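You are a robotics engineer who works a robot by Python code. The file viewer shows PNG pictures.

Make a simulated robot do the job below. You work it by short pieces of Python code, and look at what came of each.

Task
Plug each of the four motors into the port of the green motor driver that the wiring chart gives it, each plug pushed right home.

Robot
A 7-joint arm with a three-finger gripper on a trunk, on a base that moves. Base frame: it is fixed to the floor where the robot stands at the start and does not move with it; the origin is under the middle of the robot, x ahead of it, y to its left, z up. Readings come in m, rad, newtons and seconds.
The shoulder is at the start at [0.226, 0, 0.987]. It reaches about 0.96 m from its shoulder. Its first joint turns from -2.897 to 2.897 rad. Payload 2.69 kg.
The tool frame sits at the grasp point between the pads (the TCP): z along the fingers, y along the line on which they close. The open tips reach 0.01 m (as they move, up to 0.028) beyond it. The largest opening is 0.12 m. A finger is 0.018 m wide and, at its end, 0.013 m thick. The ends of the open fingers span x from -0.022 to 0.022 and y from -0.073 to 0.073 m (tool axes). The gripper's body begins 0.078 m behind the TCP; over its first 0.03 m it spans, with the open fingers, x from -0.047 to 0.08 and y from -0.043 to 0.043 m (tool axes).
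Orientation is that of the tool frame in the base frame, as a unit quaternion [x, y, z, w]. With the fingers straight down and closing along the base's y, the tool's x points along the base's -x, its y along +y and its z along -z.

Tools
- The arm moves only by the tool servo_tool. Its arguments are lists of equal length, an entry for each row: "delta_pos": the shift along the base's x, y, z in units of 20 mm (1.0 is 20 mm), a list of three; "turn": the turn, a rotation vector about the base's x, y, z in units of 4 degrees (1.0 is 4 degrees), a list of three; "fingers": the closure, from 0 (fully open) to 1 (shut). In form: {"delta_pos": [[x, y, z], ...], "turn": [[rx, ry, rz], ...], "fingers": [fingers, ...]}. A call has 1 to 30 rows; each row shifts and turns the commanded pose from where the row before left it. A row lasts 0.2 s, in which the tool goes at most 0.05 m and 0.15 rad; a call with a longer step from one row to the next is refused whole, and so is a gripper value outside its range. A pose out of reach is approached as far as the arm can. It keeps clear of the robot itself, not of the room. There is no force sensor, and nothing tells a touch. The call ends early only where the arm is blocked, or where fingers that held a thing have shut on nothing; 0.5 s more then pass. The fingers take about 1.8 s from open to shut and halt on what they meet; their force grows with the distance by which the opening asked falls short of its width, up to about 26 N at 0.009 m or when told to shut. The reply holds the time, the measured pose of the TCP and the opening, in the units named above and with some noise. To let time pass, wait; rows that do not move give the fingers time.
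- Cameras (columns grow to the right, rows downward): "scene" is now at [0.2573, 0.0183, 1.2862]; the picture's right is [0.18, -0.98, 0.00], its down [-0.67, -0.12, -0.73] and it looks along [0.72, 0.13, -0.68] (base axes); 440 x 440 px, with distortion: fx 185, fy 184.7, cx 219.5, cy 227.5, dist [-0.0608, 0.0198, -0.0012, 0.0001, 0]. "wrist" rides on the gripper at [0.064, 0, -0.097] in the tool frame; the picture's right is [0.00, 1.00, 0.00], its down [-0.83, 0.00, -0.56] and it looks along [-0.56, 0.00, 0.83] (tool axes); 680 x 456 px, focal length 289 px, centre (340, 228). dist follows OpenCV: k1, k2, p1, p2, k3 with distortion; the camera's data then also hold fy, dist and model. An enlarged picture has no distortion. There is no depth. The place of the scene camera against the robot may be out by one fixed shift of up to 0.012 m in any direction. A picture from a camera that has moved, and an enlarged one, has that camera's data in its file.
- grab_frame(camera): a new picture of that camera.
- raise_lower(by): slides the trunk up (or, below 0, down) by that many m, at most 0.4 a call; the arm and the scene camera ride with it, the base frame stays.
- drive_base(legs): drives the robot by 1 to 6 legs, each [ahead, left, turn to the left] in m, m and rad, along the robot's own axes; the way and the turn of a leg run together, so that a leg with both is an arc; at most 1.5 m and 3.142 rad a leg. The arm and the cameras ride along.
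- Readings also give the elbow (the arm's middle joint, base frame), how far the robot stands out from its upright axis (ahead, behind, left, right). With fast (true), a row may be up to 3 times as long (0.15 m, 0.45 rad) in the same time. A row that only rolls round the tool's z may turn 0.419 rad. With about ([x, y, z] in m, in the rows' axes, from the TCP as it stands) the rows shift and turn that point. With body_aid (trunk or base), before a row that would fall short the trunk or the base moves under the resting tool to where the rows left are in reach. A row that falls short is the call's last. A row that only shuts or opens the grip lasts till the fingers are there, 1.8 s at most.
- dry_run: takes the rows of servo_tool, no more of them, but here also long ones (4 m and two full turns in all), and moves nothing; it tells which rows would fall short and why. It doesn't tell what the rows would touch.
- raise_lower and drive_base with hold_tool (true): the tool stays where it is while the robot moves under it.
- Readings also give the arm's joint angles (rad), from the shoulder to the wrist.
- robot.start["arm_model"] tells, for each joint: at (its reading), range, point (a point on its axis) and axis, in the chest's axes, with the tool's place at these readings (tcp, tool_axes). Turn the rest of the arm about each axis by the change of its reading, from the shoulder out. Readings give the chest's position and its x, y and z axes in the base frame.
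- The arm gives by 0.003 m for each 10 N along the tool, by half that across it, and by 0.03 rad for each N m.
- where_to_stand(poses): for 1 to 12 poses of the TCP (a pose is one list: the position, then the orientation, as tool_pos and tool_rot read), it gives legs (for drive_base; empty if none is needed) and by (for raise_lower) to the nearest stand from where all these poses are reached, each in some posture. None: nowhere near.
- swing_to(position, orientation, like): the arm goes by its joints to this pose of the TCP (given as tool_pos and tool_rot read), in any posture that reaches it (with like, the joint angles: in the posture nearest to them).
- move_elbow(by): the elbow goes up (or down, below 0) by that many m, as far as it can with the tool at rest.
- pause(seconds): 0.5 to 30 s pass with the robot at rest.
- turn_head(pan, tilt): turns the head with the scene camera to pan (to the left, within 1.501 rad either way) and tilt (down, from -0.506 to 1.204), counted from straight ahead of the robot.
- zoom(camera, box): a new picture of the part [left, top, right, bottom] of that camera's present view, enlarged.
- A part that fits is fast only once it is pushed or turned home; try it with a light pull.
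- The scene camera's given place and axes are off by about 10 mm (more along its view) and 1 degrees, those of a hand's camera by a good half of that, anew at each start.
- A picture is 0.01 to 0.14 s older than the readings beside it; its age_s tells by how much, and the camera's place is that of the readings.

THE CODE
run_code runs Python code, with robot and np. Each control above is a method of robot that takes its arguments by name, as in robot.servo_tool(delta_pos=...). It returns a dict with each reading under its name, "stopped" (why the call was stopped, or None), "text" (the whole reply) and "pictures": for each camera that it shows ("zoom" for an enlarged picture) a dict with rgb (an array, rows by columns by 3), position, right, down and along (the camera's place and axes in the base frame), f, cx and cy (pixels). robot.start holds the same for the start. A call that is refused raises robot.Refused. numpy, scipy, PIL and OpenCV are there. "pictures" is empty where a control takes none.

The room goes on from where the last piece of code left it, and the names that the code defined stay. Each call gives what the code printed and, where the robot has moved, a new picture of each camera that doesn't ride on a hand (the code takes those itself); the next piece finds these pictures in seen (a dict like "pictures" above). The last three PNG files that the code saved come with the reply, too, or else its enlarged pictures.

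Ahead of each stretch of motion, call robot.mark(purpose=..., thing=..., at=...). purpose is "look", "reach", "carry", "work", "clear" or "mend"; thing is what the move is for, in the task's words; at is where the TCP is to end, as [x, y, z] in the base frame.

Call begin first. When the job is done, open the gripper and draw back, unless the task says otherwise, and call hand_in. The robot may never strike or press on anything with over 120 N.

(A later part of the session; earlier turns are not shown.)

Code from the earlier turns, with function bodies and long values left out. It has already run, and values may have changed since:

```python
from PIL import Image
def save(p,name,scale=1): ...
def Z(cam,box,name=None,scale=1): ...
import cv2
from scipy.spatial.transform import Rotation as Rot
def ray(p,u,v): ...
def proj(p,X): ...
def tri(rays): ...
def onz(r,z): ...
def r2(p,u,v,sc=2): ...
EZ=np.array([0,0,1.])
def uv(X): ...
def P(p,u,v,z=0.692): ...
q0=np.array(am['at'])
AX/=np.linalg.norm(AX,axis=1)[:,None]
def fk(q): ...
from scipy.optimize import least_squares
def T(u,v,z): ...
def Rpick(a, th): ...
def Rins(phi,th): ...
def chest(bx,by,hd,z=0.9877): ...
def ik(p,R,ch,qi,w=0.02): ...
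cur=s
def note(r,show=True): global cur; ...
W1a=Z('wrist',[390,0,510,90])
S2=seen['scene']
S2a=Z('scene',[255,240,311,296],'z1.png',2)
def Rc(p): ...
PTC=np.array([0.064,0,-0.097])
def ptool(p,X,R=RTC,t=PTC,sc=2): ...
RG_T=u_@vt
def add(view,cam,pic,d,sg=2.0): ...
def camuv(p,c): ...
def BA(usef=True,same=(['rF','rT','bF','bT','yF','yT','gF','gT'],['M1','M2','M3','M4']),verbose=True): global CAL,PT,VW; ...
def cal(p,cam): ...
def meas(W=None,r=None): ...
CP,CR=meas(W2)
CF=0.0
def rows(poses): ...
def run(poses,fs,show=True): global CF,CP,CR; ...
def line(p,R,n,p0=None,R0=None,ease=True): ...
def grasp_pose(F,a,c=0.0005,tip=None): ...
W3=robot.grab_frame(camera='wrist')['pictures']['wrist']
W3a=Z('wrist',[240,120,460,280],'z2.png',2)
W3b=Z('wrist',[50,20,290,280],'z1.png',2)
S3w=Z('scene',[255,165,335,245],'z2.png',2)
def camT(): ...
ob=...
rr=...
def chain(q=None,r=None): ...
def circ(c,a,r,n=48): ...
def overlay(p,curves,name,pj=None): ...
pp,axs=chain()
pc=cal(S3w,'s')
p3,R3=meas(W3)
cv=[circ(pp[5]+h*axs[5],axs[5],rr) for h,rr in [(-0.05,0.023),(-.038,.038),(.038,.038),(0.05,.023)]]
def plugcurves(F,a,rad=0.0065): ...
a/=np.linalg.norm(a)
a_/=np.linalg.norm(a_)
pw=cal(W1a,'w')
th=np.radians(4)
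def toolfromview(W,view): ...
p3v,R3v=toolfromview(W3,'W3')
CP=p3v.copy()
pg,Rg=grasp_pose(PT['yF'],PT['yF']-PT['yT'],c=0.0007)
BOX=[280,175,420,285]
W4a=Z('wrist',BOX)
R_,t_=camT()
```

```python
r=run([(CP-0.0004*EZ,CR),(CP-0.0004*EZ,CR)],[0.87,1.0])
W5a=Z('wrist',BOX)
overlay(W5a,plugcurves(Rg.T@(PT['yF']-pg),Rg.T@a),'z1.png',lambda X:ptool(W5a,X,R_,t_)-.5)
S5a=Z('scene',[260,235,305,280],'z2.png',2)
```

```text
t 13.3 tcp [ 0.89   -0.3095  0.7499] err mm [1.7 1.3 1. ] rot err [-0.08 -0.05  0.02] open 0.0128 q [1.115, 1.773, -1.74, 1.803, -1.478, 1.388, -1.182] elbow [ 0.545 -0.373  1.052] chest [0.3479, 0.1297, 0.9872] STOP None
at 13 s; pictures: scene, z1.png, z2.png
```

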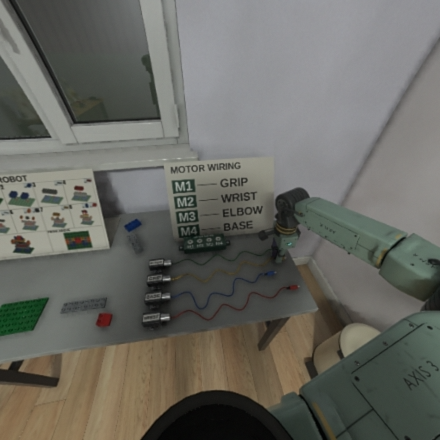

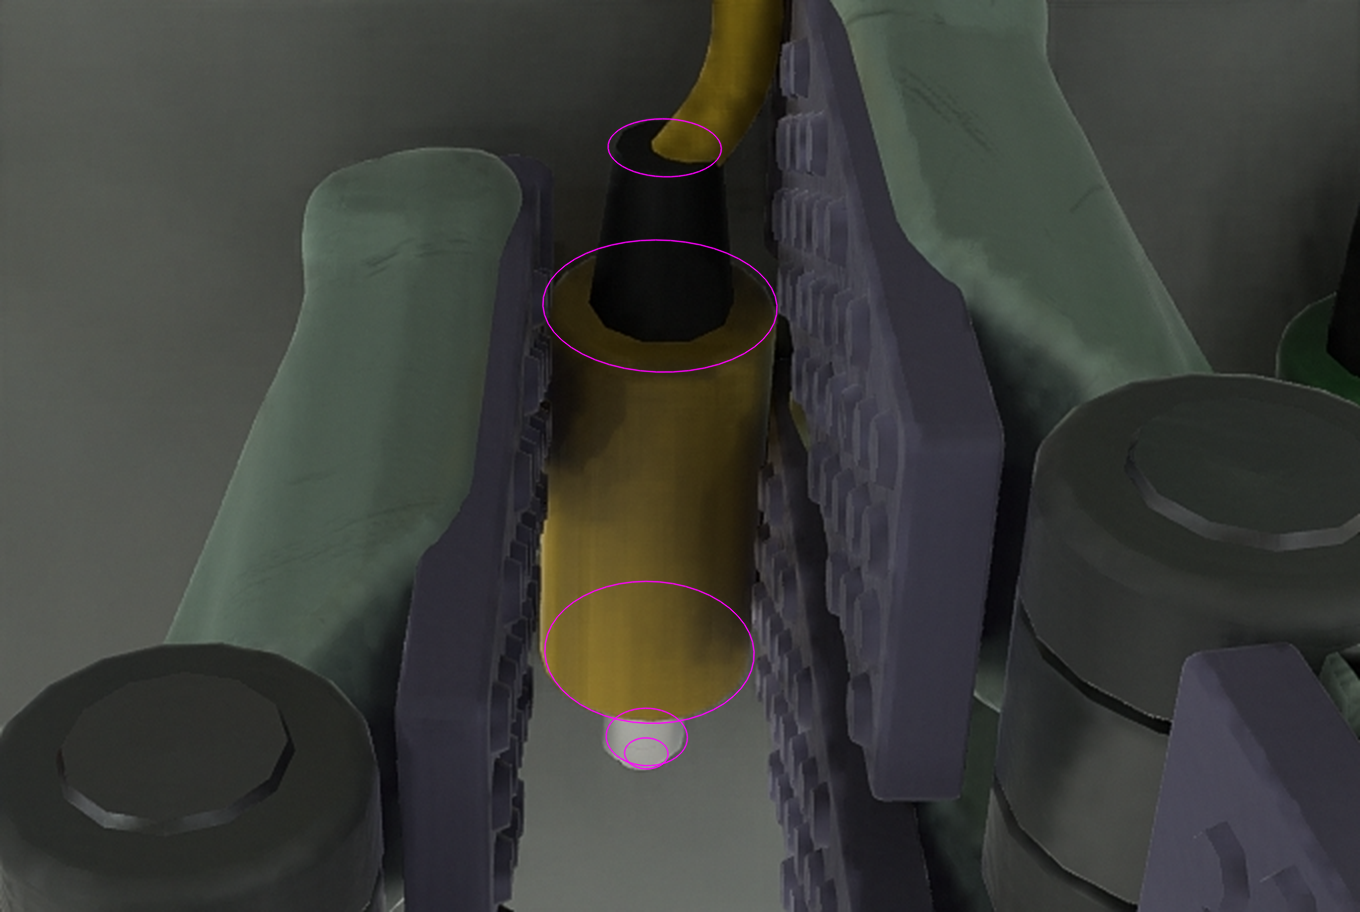

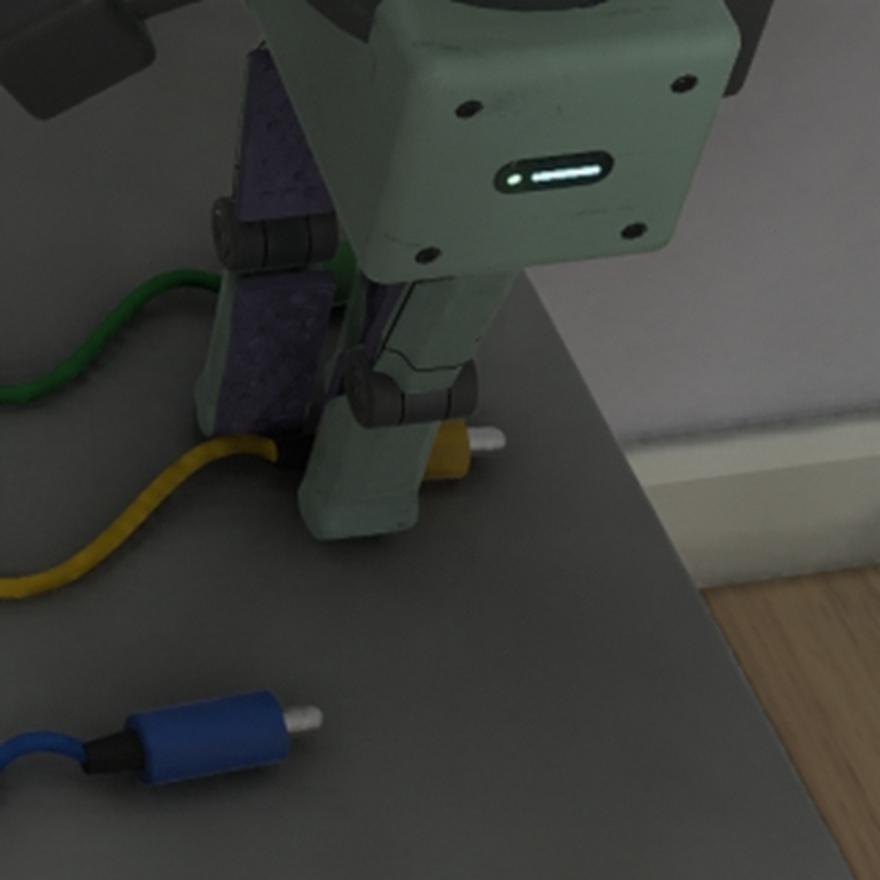

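```python
from scipy.interpolate import PchipInterpolator
Ft=Rg.T@(PT['yF']-pg);At=Rg.T@a;print(Ft,At)
def sm(t): t=np.clip(t,0,1);return t*t*(3-2*t)
def carry(F1,R1,n=22,top=0.825,Fl=None):
    Fl=Ft if Fl is None else Fl
    F0=CP+CR@Fl;rv=Rot.from_matrix(R1@CR.T).as_rotvec();zf=PchipInterpolator([-0.1,0,0.4,0.6,1,1.1],[F0[2],F0[2],top,top,F1[2],F1[2]]);out=[]
    for i in range(1,n+1):
        t=i/n;F=F0+(F1-F0)*sm((t-0.06)/0.9);F[2]=zf(t)
        R=Rot.from_rotvec(rv*sm((t-0.08)/0.88)).as_matrix()@CR
        out.append((F-R@Fl,R))
    return out
def preview(poses,every=3):
    q=np.array(cur['joint angles']);ch=(np.array(cur['chest position']),np.array(cur['chest axes']).T)
    for i,(p,R) in enumerate(poses):
        q,e,pp=ik(p,R,ch,q)
        if i%every==0 or i==len(poses)-1: print(i,uv(p).round(3),q.round(2),round(e,3),'elb',uv(pp[3]).round(2),'wr',uv(pp[5]).round(3))
    dp,tn=rows(poses);print('max',np.linalg.norm(dp,axis=1).max()*.02,np.linalg.norm(tn,axis=1).max()*np.radians(4))
    t=robot.dry_run(delta_pos=dp,turn=tn,fingers=[CF]*len(dp))['text'];print(t);return t
R1=Rins(np.radians(60),th)
path=carry(PT['M1']+0.035*EZ,R1)
if preview(path).startswith('every'):
    robot.mark(purpose='carry',thing='yellow GRIP motor plug to port M1',at=(PT['M1']+0.012*EZ-R1@Ft).tolist())
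    r=run(path,1.0)
    W6=robot.grab_frame(camera='wrist')['pictures']['wrist'];save(W6,'z1.png',2)
    W6a=Z('wrist',BOX)
    overlay(W6a,plugcurves(Ft,At),'z2.png',lambda X:ptool(W6a,X,R_,t_)-.5)
    S6=Z('scene',[140,180,320,340],'z3.png',2)
```

```text
[-0.024  -0.      0.0254] [-0.9978  0.      0.0656]
0 [ 0.888 -0.311  0.752] [ 1.12  1.78 -1.74  1.8  -1.47  1.39 -1.19] 0.0 elb [ 0.54 -0.37  1.05] wr [ 0.889 -0.294  0.987]
3 [ 0.894 -0.295  0.793] [ 1.13  1.81 -1.65  1.8  -1.38  1.43 -1.19] 0.0 elb [ 0.54 -0.37  1.07] wr [ 0.891 -0.292  1.029]
6 [ 0.909 -0.251  0.844] [ 1.14  1.78 -1.52  1.76 -1.19  1.44 -1.16] 0.0 elb [ 0.54 -0.37  1.06] wr [ 0.89  -0.298  1.074]
9 [ 0.93  -0.191  0.859] [ 1.15  1.64 -1.44  1.78 -1.05  1.33 -1.09] 0.0 elb [ 0.53 -0.38  1.02] wr [ 0.884 -0.304  1.06 ]
12 [ 0.951 -0.126  0.859] [ 1.16  1.44 -1.43  1.85 -0.97  1.13 -1.03] 0.0 elb [ 0.53 -0.38  0.95] wr [ 0.874 -0.296  1.004]
15 [ 0.969 -0.069  0.847] [ 1.17  1.2  -1.47  1.91 -0.96  0.92 -1.05] 0.0 elb [ 0.52 -0.36  0.86] wr [ 0.868 -0.266  0.925]
18 [ 0.98  -0.029  0.823] [ 1.17  0.99 -1.53  1.92 -0.96  0.79 -1.14] 0.0 elb [ 0.52 -0.32  0.79] wr [ 0.866 -0.233  0.851]
21 [ 0.983 -0.019  0.811] [ 1.18  0.92 -1.55  1.91 -0.95  0.77 -1.18] 0.0 elb [ 0.52 -0.31  0.77] wr [ 0.866 -0.223  0.828]
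max 0.023626923842572017 0.12578844019185745
every row is in reach
t 18.0 tcp [ 0.9846 -0.0199  0.8126] err mm [ 1.5 -0.5  1.5] rot err [-0.12 -0.05 -0.18] open 0.0128 q [1.173, 0.922, -1.545, 1.906, -0.956, 0.773, -1.176] elbow [ 0.519 -0.307  0.77 ] chest [0.3479, 0.1297, 0.9874] STOP None
at 19 s; pictures: scene, z1.png, z2.png, z3.png
```

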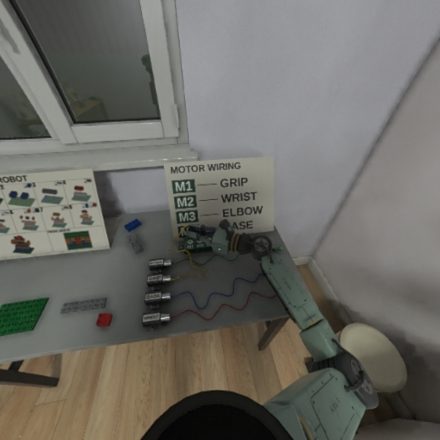

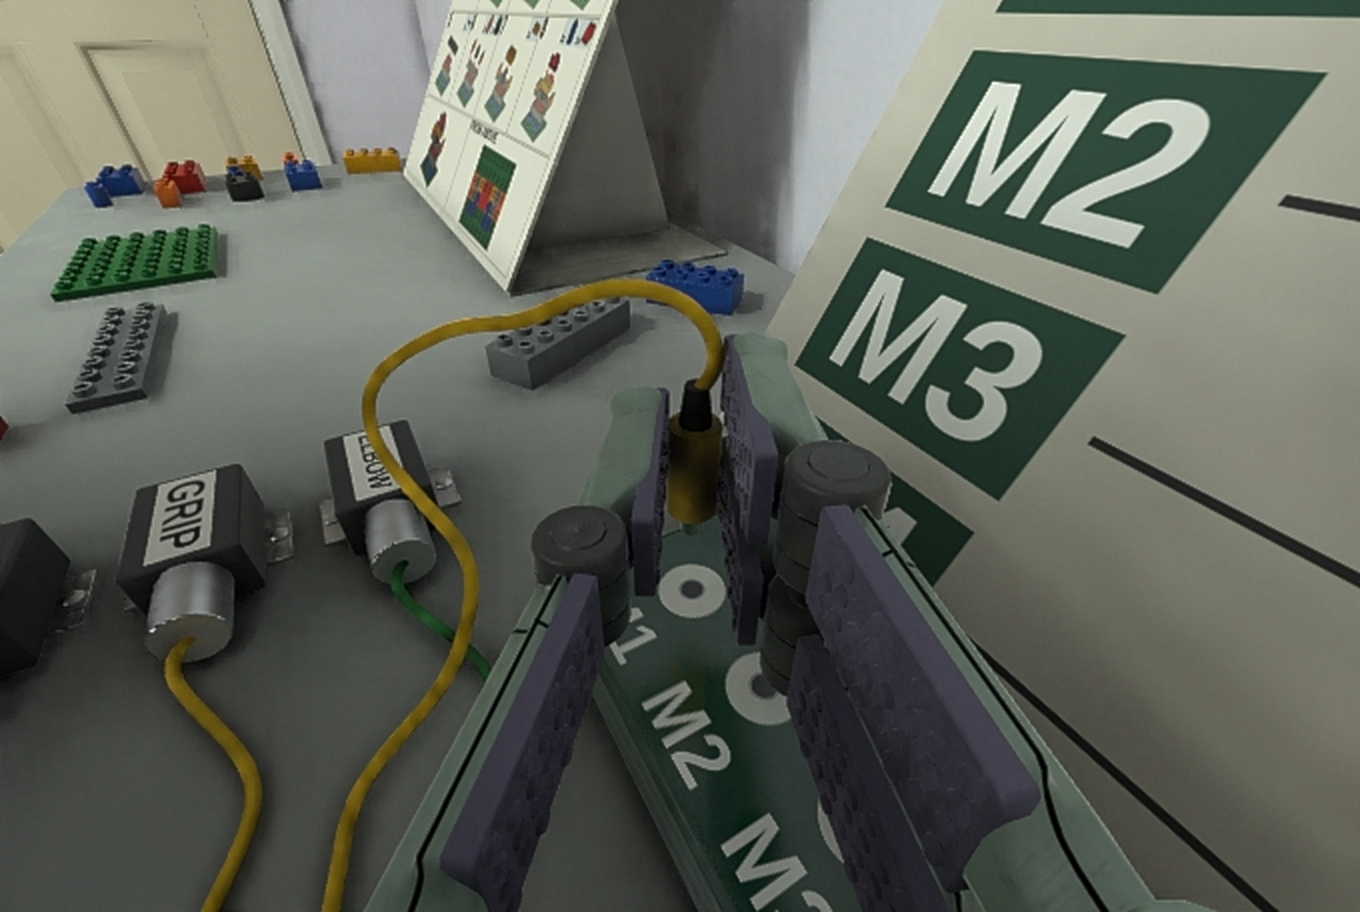

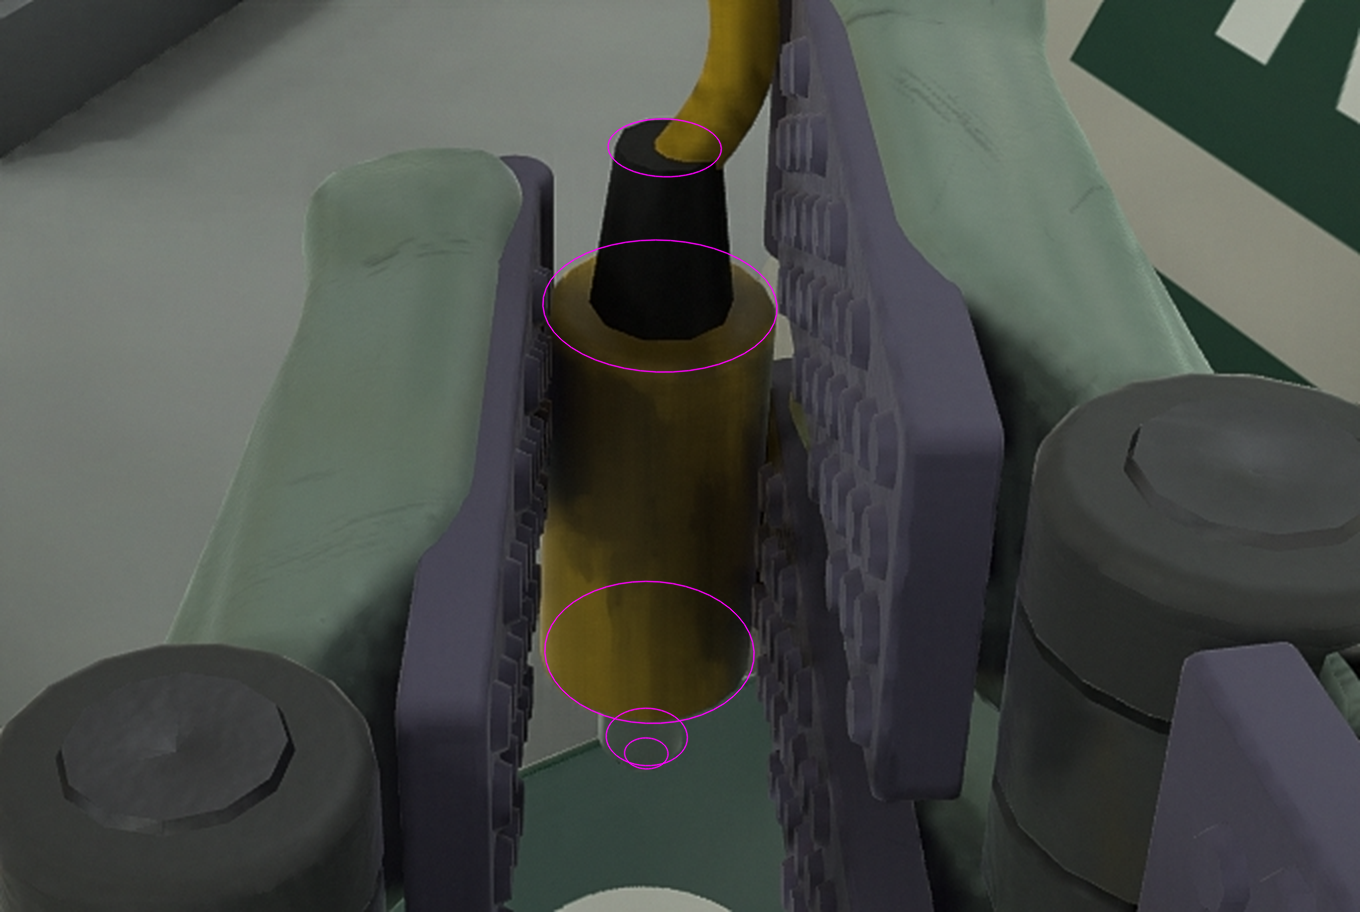

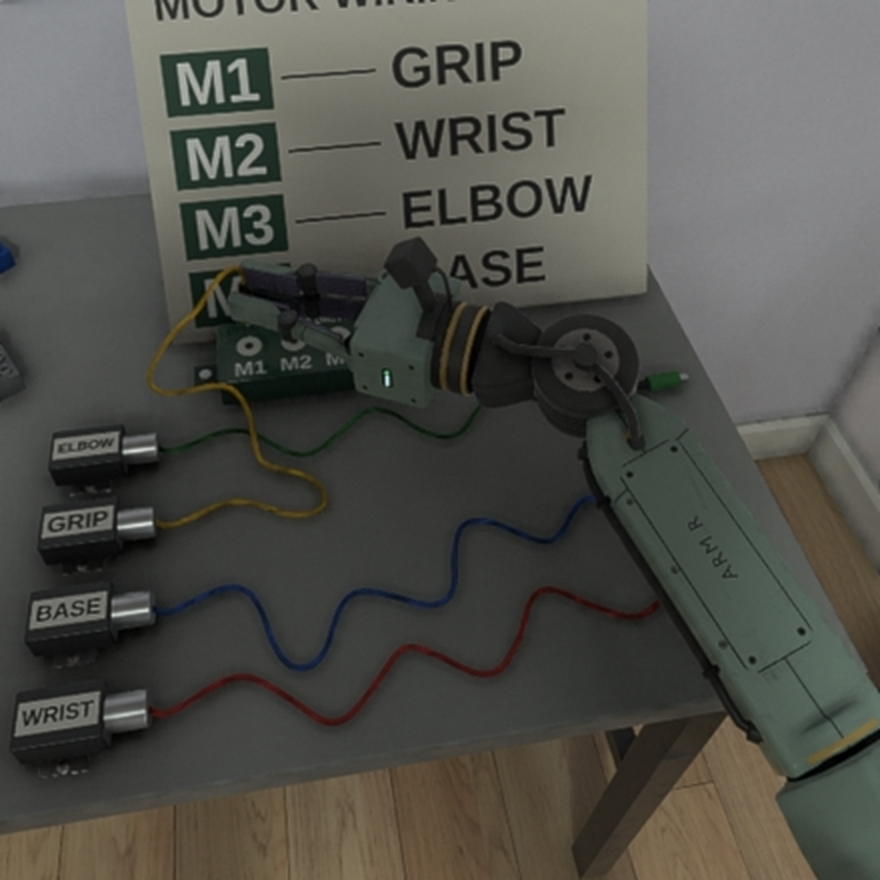

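```python
note(robot.move_elbow(by=0.07))
W7=robot.grab_frame(camera='wrist')['pictures']['wrist']
W7a=Z('wrist',[290,240,420,370],'z1.png',2)
S7=Z('scene',[170,215,215,260],'z2.png',2)
S7b=Z('scene',[160,172,220,232],'z3.png',2)
p7,R7=meas(W7);print(uv(p7),uv(p7-CP),np.degrees(uv(Rot.from_matrix(R7@CR.T).as_rotvec())))
```

```text
clock: 19.8
tool_pos: [0.936, 0.3057, 0.8126]
tool_rot: [0.564, 0.466, 0.525, -0.433]
opening: 0.0132
joint angles: [1.154, 1.178, -1.717, 1.908, -0.545, 0.599, -1.468]
elbow: [0.6144, -0.1554, 0.8437]
trunk travel left (down, up): [-0.564, 0.049]
robot x, y, heading: [0.2247, 0.1299, 0.007]
stands out: [0.74, 0.306, 0.306, 0.364]
chest position: [0.3479, 0.1297, 0.987]
chest axes: [[1.0, 0.0039, 0.0001], [-0.0039, 1.0, 0.0], [-0.0001, 0.0, 1.0]]
head pan, tilt: [0.178, 0.747]
stopped None
[ 0.9842 -0.0192  0.8127] [0.0011 0.0002 0.0016] [-0.1587 -0.0144 -0.0588]
at 20 s; pictures: scene, z1.png, z2.png, z3.png
```

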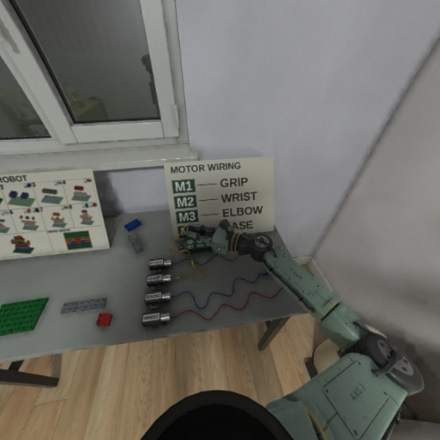

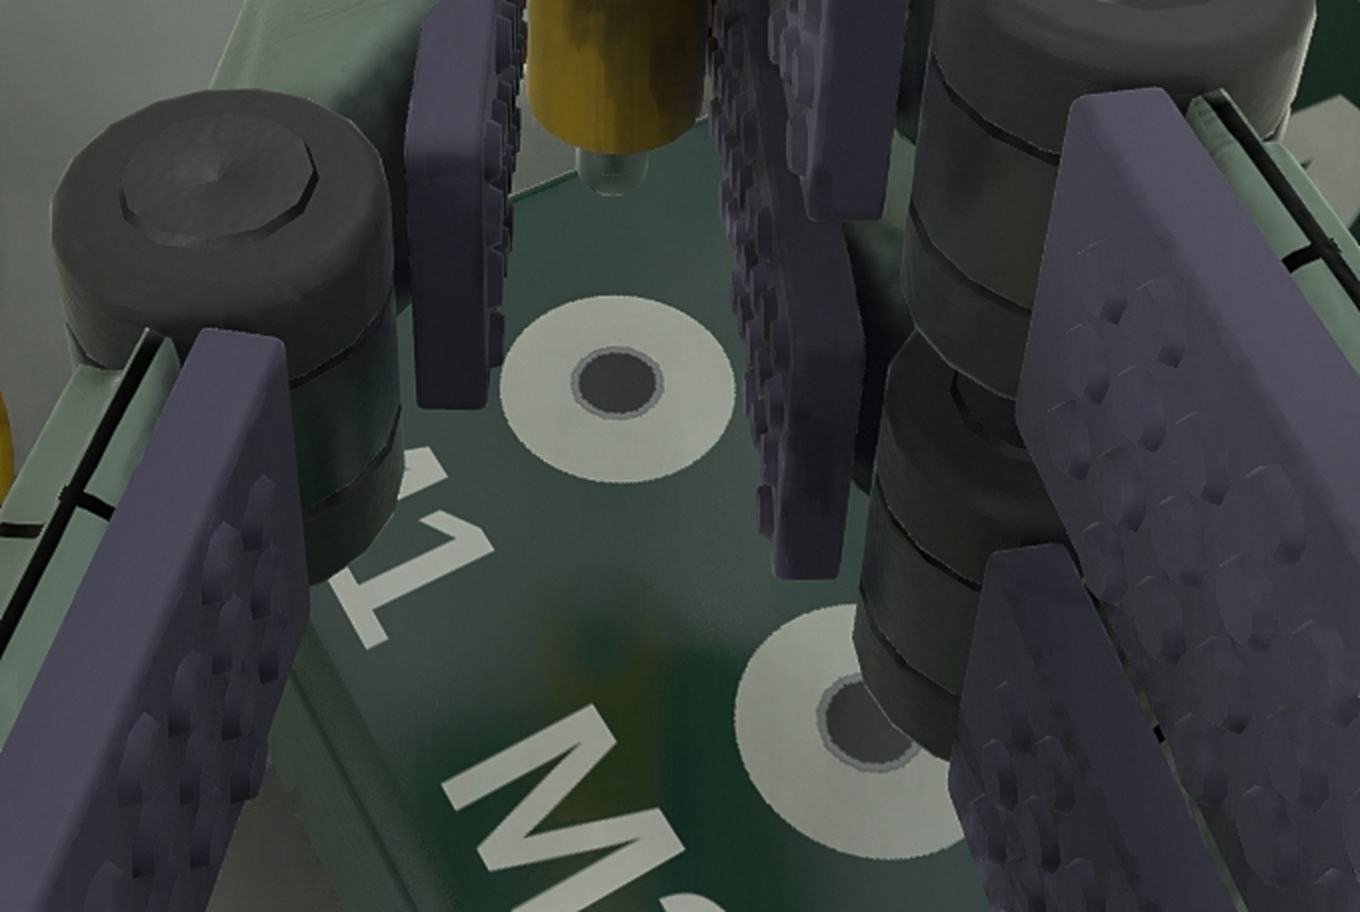

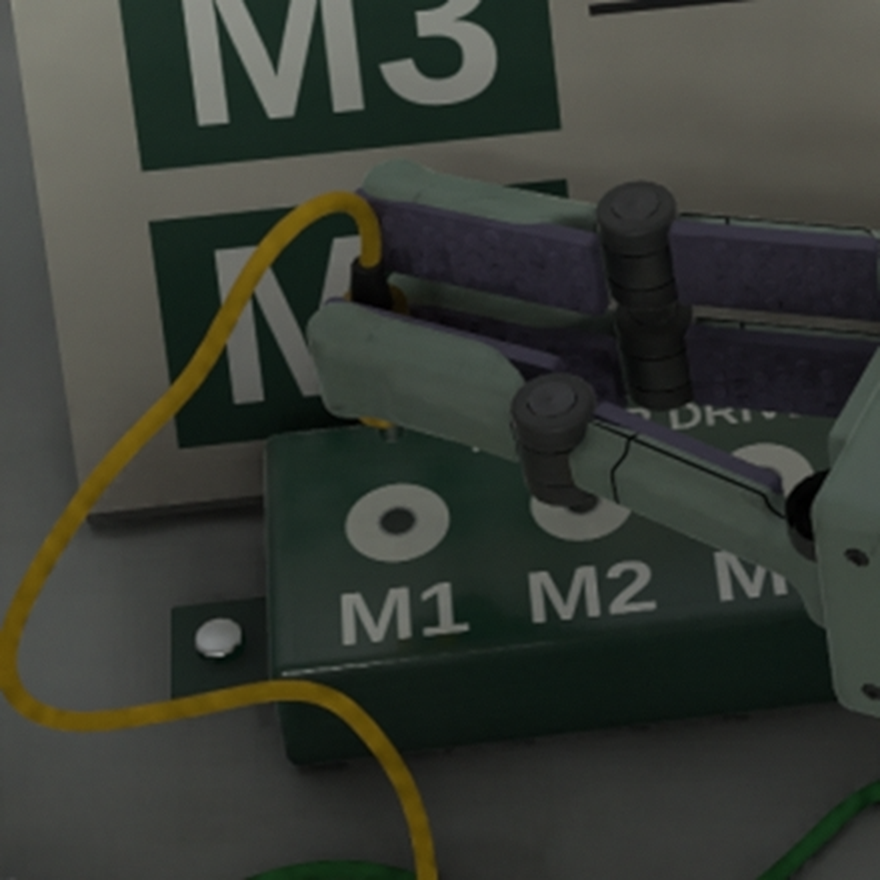

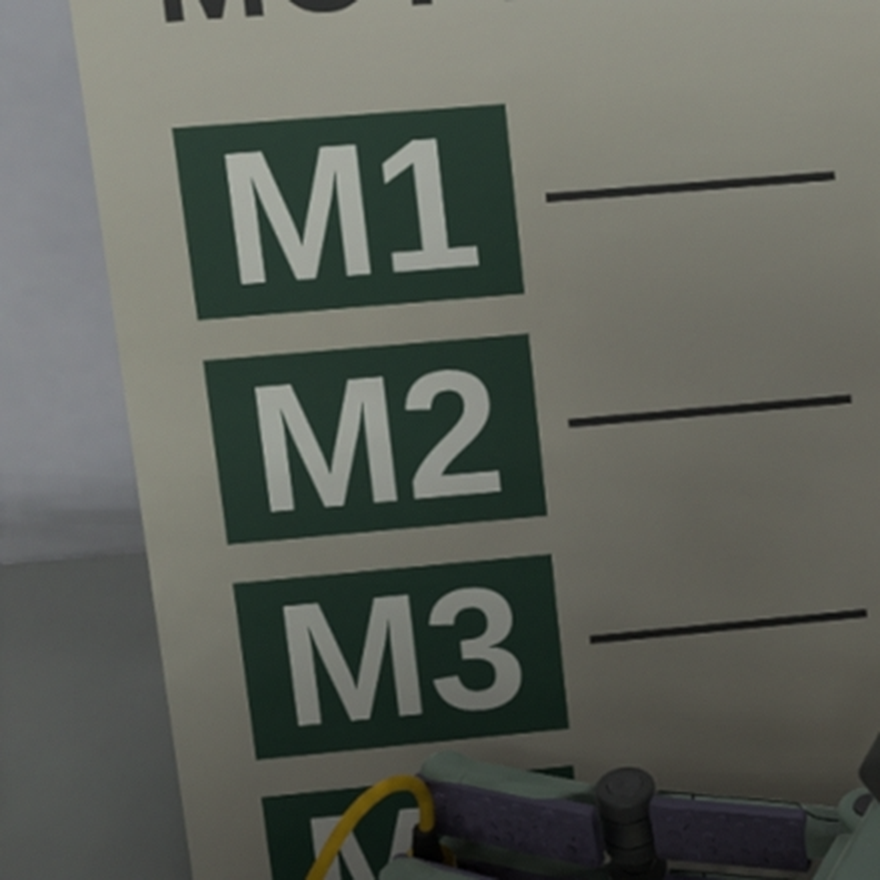

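```python
def asS2(p):
    q=dict(p);q.update({k:S2a[k] for k in('position','right','down','along')});return q
add('W7','w',W7a,dict(M1=(617.5,382.5),M2=(872,722),pin7=(613,181)),2)
q=dict(W6a);q.update({k:W7[k] for k in('position','right','down','along')});add('W7','w',q,dict(t7=(665,148)),3)
add('W6','w',W6,dict(M1=(691,589),c1=(973,51),c2=(1326,72),c3=(1158,293),c4=(885,206),c5=(869,238),c6=(1126,336),c7=(1001,499),c8=(795,365)),1.5)
add('S2','s',asS2(S7b),dict(c1=(204,361),c2=(528,334),c3=(547,516),c4=(228,544),c5=(233,584),c6=(551,554),c7=(568,728),c8=(256,759)))
add('S2','s',asS2(S7),dict(M1=(398,520),t7=(368,262),pin7=(393,436)),3)
BA(True)
from scipy.ndimage import map_coordinates,gaussian_filter
def ringfit(p,C,rad=None,name=None,win=0.003):
    """fit the white ring round a port; p is a calibrated picture. rad None: keep z, fit radius"""
    g=gaussian_filter(p['rgb'][...,0].astype(float),0.7);C=C.copy();r0=rad or 0.0102
    for it in range(3):
        E=[]
        for t in np.linspace(0,2*np.pi,120,endpoint=False):
            d=np.array([np.cos(t),np.sin(t),0]);rs=r0+np.linspace(-win,win,61)
            xy=np.array([proj(p,C+d*x) for x in rs]);v=map_coordinates(g,[xy[:,1]-.5,xy[:,0]-.5],order=1,mode='nearest')
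            dv=-np.gradient(v);k=int(np.argmax(dv))
            if 5<k<55:
                wt=np.clip(dv[k-3:k+4],0,None);e=(xy[k-3:k+4]*wt[:,None]).sum(0)/wt.sum()
                ci=[map_coordinates(p['rgb'][...,c].astype(float),[xy[[k-5,k+5],1]-.5,xy[[k-5,k+5],0]-.5],order=1,mode='nearest') for c in range(3)]
                ci=np.array(ci).T
                if ci[1,1]>ci[1,0]*1.1 and ci[0,0]>1.5*ci[1,0] and ci[0,2]>0.7*ci[0,0]: E.append(e)
        D=np.array([ray(p,*e)[1] for e in E]);o=p['position']
        def f(x):
            z=x[2] if rad else C[2];X=o+D*((z-o[2])/D[:,2])[:,None]
            return np.linalg.norm(X[:,:2]-x[:2],axis=1)-(rad or x[2])
        rr=least_squares(f,[C[0],C[1],C[2] if rad else r0],loss='cauchy',f_scale=0.0001,x_scale=0.001,gtol=1e-14,xtol=1e-14,ftol=1e-14)
        C[:2]=rr.x[:2]
        if rad: C[2]=rr.x[2]
        else: r0=rr.x[2]
    if name: overlay(p,[circ(C,EZ,r0)],name)
    return C,r0,len(E),np.median(np.abs(rr.fun))
pw=cal(W7a,'w');pw['position']=pw['position']+VW['W7'][3:]
for k in('M1','M2'):
    C,r0,n,e=ringfit(pw,PT[k]);print(uv(C),r0,n,e)
p7v,R7v=toolfromview(W7,'W7');print('tool',uv(p7v),'F',uv(p7v+R7v@Ft),'tip',uv(p7v+R7v@(Ft+0.009*At)),'axis',uv(R7v@At));print(VW['W7'],VW['W6'])
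print('pin in tool',R7v.T@(PT['pin7']-p7v),Ft+0.009*At,'tail',R7v.T@(PT['t7']-p7v),Ft-0.036*At)
```

```text
cost 32.330084827494105 n 132
w [ 0.0009  0.0022 -0.0033 -0.0041 -0.0072  0.0005] [0.0016 0.0015 0.0011 0.0003 0.0005 0.0006]
s [-0.0216  0.0036 -0.0045  0.0145 -0.0084  0.0203] [0.003  0.003  0.0018 0.0023 0.0023 0.0015]
fp [ 0.0002  0.      0.0003 -0.0014]
M1 [0.9965 0.0017 0.7517] [0.0006 0.001  0.001 ]
M2 [ 0.9966 -0.0341  0.7517] [0.0007 0.0008 0.001 ]
M3 [ 0.9969 -0.07    0.7517] [0.001  0.0009 0.001 ]
M4 [ 0.9969 -0.1058  0.7516] [0.001  0.0008 0.001 ]
bF [ 0.8326 -0.277   0.7271] [0.0005 0.0005 0.0008]
bT [ 0.8314 -0.2413  0.727 ] [0.0005 0.0005 0.0008]
c1 [1.1184 0.0463 0.879 ] [0.0011 0.0013 0.0008]
c2 [ 1.1182 -0.0374  0.8795] [0.0013 0.001  0.0007]
c3 [ 1.0941 -0.0378  0.8382] [0.0015 0.0011 0.001 ]
c4 [1.0946 0.0461 0.8378] [0.0011 0.0013 0.0009]
c5 [1.0902 0.0462 0.828 ] [0.0011 0.0013 0.001 ]
c6 [ 1.0897 -0.0377  0.8286] [0.0015 0.0012 0.0011]
c7 [ 1.0665 -0.0376  0.7872] [0.0017 0.0013 0.0016]
c8 [1.066  0.0463 0.7868] [0.0011 0.0014 0.0012]
cW [ 1.0915 -0.3026  0.8189] [0.0017 0.0006 0.0014]
cc [ 1.0339 -0.3517  0.7255] [0.0012 0.0007 0.0012]
gF [ 0.9324 -0.3406  0.7271] [0.0006 0.0005 0.0008]
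gR [ 0.9308 -0.314   0.7269] [0.0006 0.0005 0.0008]
gT [ 0.9301 -0.3041  0.7269] [0.0006 0.0005 0.0008]
pin7 [ 0.9943 -0.      0.7783] [0.0007 0.0011 0.0011]
rF [ 0.7689 -0.3331  0.727 ] [0.0005 0.0005 0.0008]
rR [ 0.7693 -0.3068  0.7271] [0.0005 0.0005 0.0009]
rT [ 0.7698 -0.297   0.7269] [0.0004 0.0005 0.0008]
sL [0.9935 0.04   0.7267] [0.0026 0.0018 0.0029]
sR [ 0.9948 -0.1436  0.7261] [0.0015 0.0008 0.0016]
t7 [ 0.9943 -0.0005  0.8235] [0.0006 0.0011 0.0008]
tc [ 0.6929 -0.3712  0.7198] [0.0006 0.0007 0.001 ]
yF [ 0.8871 -0.3363  0.7271] [0.0005 0.0005 0.0008]
yR [ 0.8886 -0.3101  0.727 ] [0.0005 0.0005 0.0008]
yT [ 0.8891 -0.3002  0.727 ] [0.0005 0.0005 0.0008]
big [] [[-0.2, 0.4], [0.3, -0.0], [0.2, -0.3], [-0.2, -0.0], [-0.1, 0.0], [-0.2, -0.7]]
[0.9964 0.0015 0.7517] 0.009970079157638452 117 1.3121229856631611e-05
[ 0.9964 -0.0343  0.7517] 0.009964090740253482 71 1.6075023382923145e-05
tool [ 0.9837 -0.0189  0.8123] F [0.9956 0.0015 0.7865] tip [0.9955 0.0015 0.7775] axis [-0.0019 -0.0064 -1.    ]
[-0.0001  0.0001  0.0001 -0.0003 -0.0001 -0.0002] [ 0.      0.0001 -0.0001 -0.0001 -0.0001 -0.0003]
pin in tool [-0.0323 -0.0003  0.024 ] [-0.033 -0.     0.026] tail [ 0.0127 -0.      0.0203] [ 0.0119 -0.      0.023 ]
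at 20 s; pictures: none, as the robot has not moved
```

```python
def inhand(Wc,Fl,Al):
    M=Rc(Wc)@R_.T
    return Wc['position']+M@(Fl-t_),M@Al
Ft=Ft+[0,-0.0002,0]
F,A=inhand(pw,Ft,At);C,_,_,_=ringfit(pw,PT['M1'],0.01);print(uv(F+0.009*A),uv(C),uv(C-F-0.009*A))
d=T(0.0019,0.0014,-0.0235)
r=run(line(CP+d,CR,4),1.0)
def check(port,Fl=None,Al=None,pics=True):
    global Wk,Sk
    Fl=Ft if Fl is None else Fl;Al=At if Al is None else Al
    Wk=Z('wrist',[280,185,420,305]);pw=cal(Wk,'w')
    F,A=inhand(pw,Fl,Al)
    try: C,_,n,e=ringfit(pw,PT[port],0.01)
    except Exception as ex: C,n,e=PT[port],0,0
    print('port',uv(C),n,round(e*1000,3),'port-tip mm',(uv(C-F-0.009*A)*1000).round(2),'face gap mm',round((F-C)[2]*1000,2),'axis',uv(A))
    c=proj(cal(S2,'s'),PT[port]);Sk=Z('scene',[c[0]-14,c[1]-18,c[0]+16,c[1]+12])
    if pics:
        overlay(pw,plugcurves(F,A)+[circ(C,EZ,0.01),circ(F+A*(C[2]-F[2])/A[2],EZ,0.0025)],'z1.png');save(Sk,'z2.png',2)
    return C,F,A
C,F,A=check('M1');save(Wk,'z3.png',2)
```

```text
[0.9947 0.0004 0.7778] [0.9965 0.0017 0.7513] [ 0.0019  0.0014 -0.0265]
t 21.0 tcp [ 0.9862 -0.0183  0.7888] err mm [ 1.2 -0.3  1.2] rot err [-0.09 -0.01 -0.1 ] open 0.0132 q [1.154, 1.133, -1.74, 1.874, -0.565, 0.616, -1.503] elbow [ 0.527 -0.342  0.829] chest [0.3476, 0.1304, 0.987] STOP None
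port [0.996  0.0011 0.7519] 32 0.013 port-tip mm [ 0.57  0.42 -3.61] face gap mm 12.61 axis [-0.0019 -0.0042 -1.    ]
at 21 s; pictures: scene, z1.png, z2.png, z3.png
```

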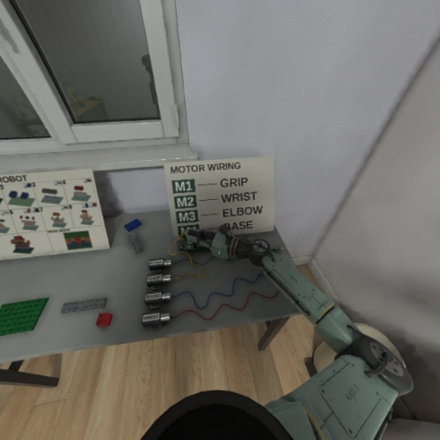

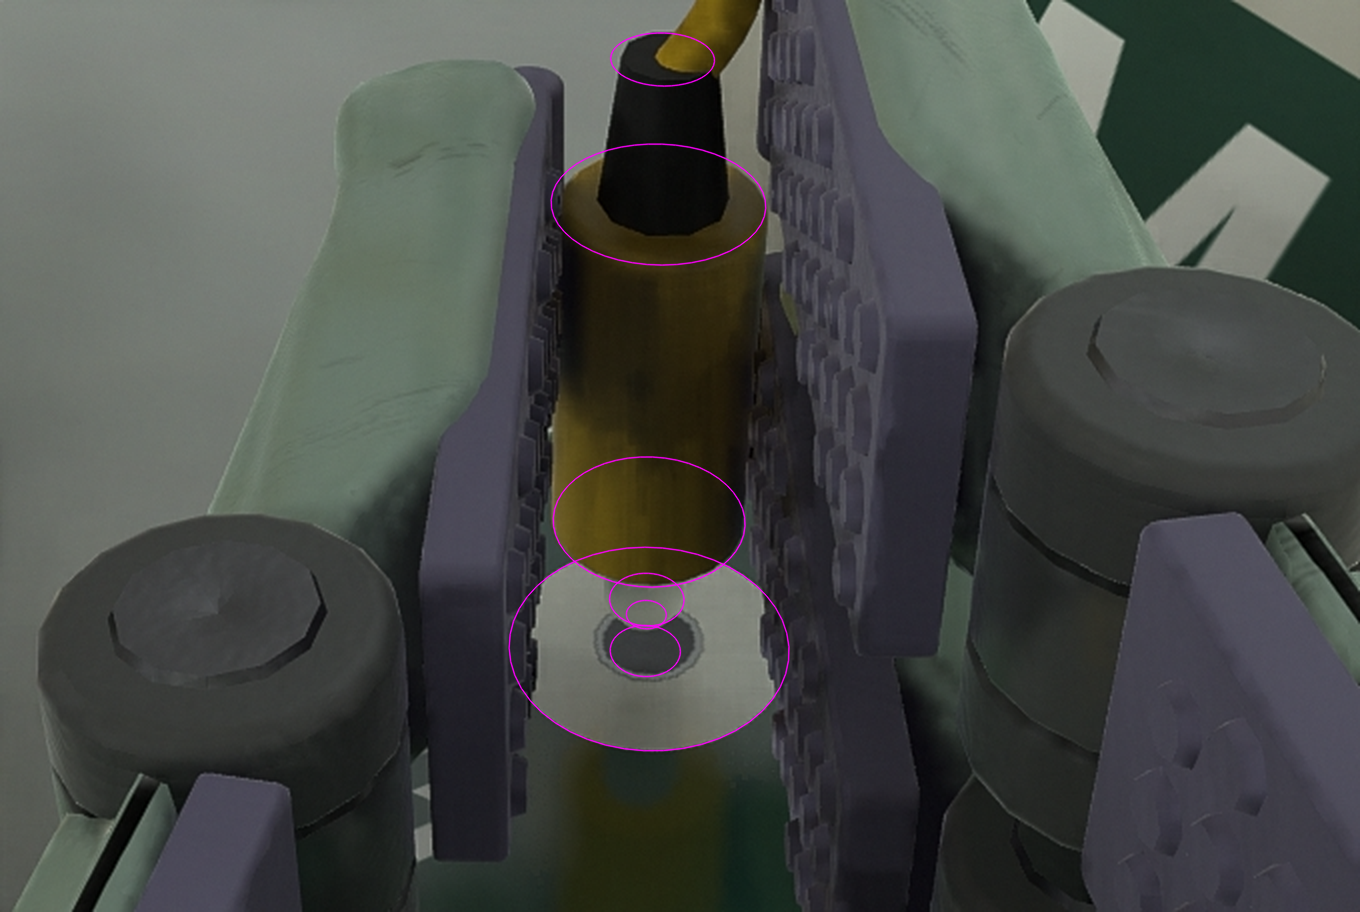

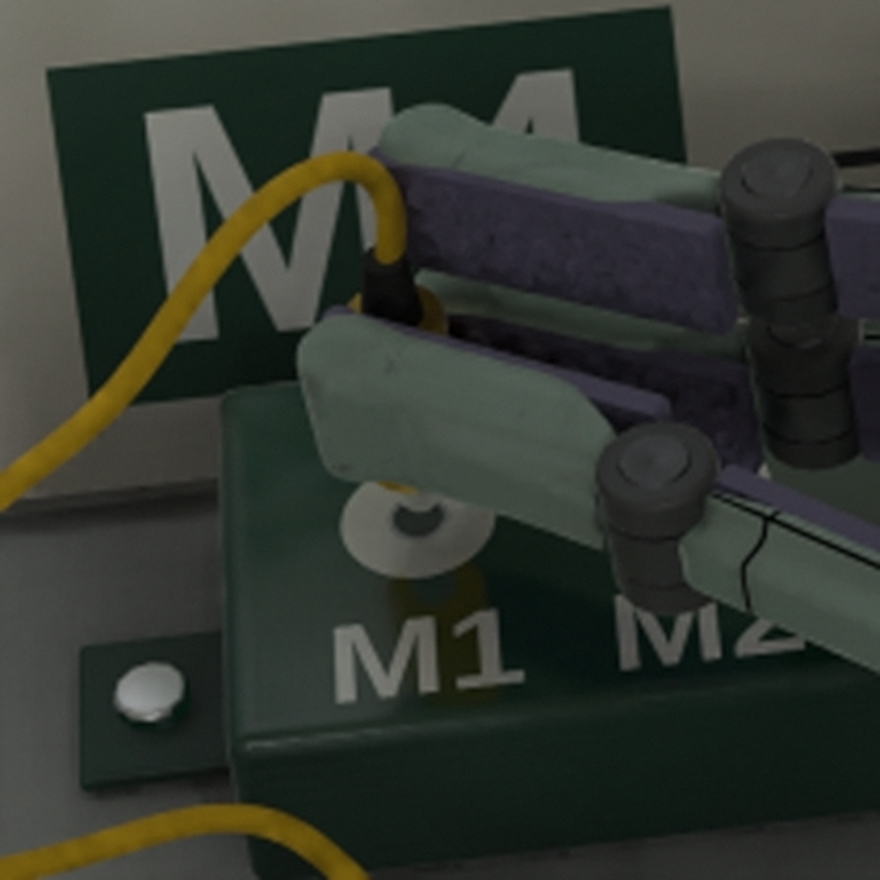

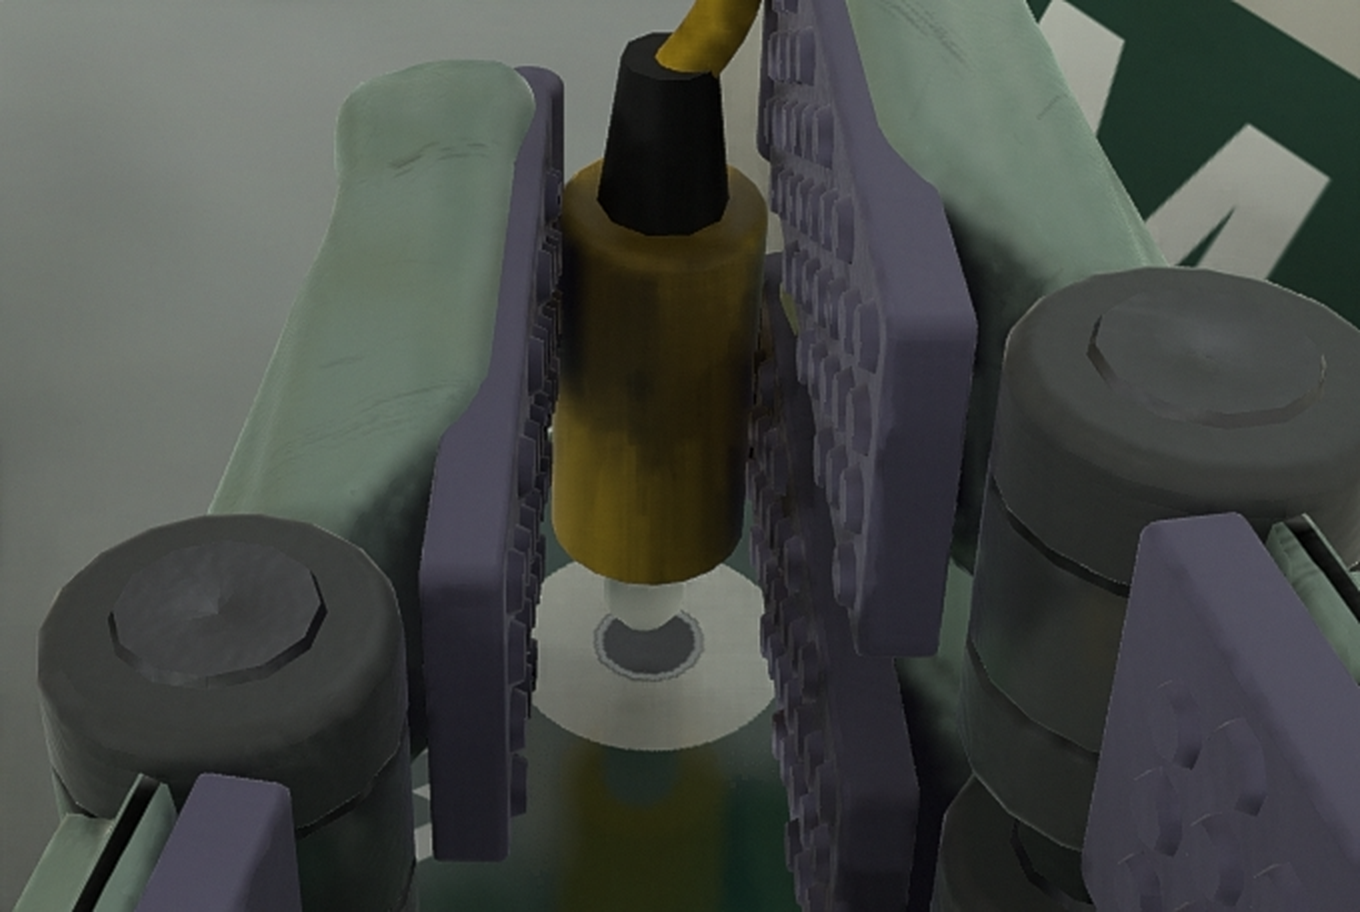

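```python
tgt=CP+T(0.0006,0.0001,-0.0146)
robot.mark(purpose='work',thing='yellow GRIP motor plug into port M1',at=tgt.tolist())
p1_=CP+T(0.0006,0.0001,-0.0015)
r=run([(p1_,CR)]+line(tgt,CR,7,p0=p1_,ease=False),1.0)
C,F,A=check('M1');save(Wk,'z3.png',2)
```

```text
t 23.0 tcp [ 0.9858 -0.0177  0.7776] err mm [0.1 0.2 4.6] rot err [ 0.17 -0.42 -0.15] open 0.0132 q [1.154, 1.107, -1.754, 1.852, -0.559, 0.627, -1.543] elbow [ 0.532 -0.34   0.817] chest [0.347, 0.1305, 0.9879] STOP None
port [0.9965 0.0017 0.7517] 0 0 port-tip mm [-0.03  0.01  8.59] face gap mm 0.41 axis [ 0.0036  0.0004 -1.    ]
at 23 s; pictures: scene, z1.png, z2.png, z3.png
```

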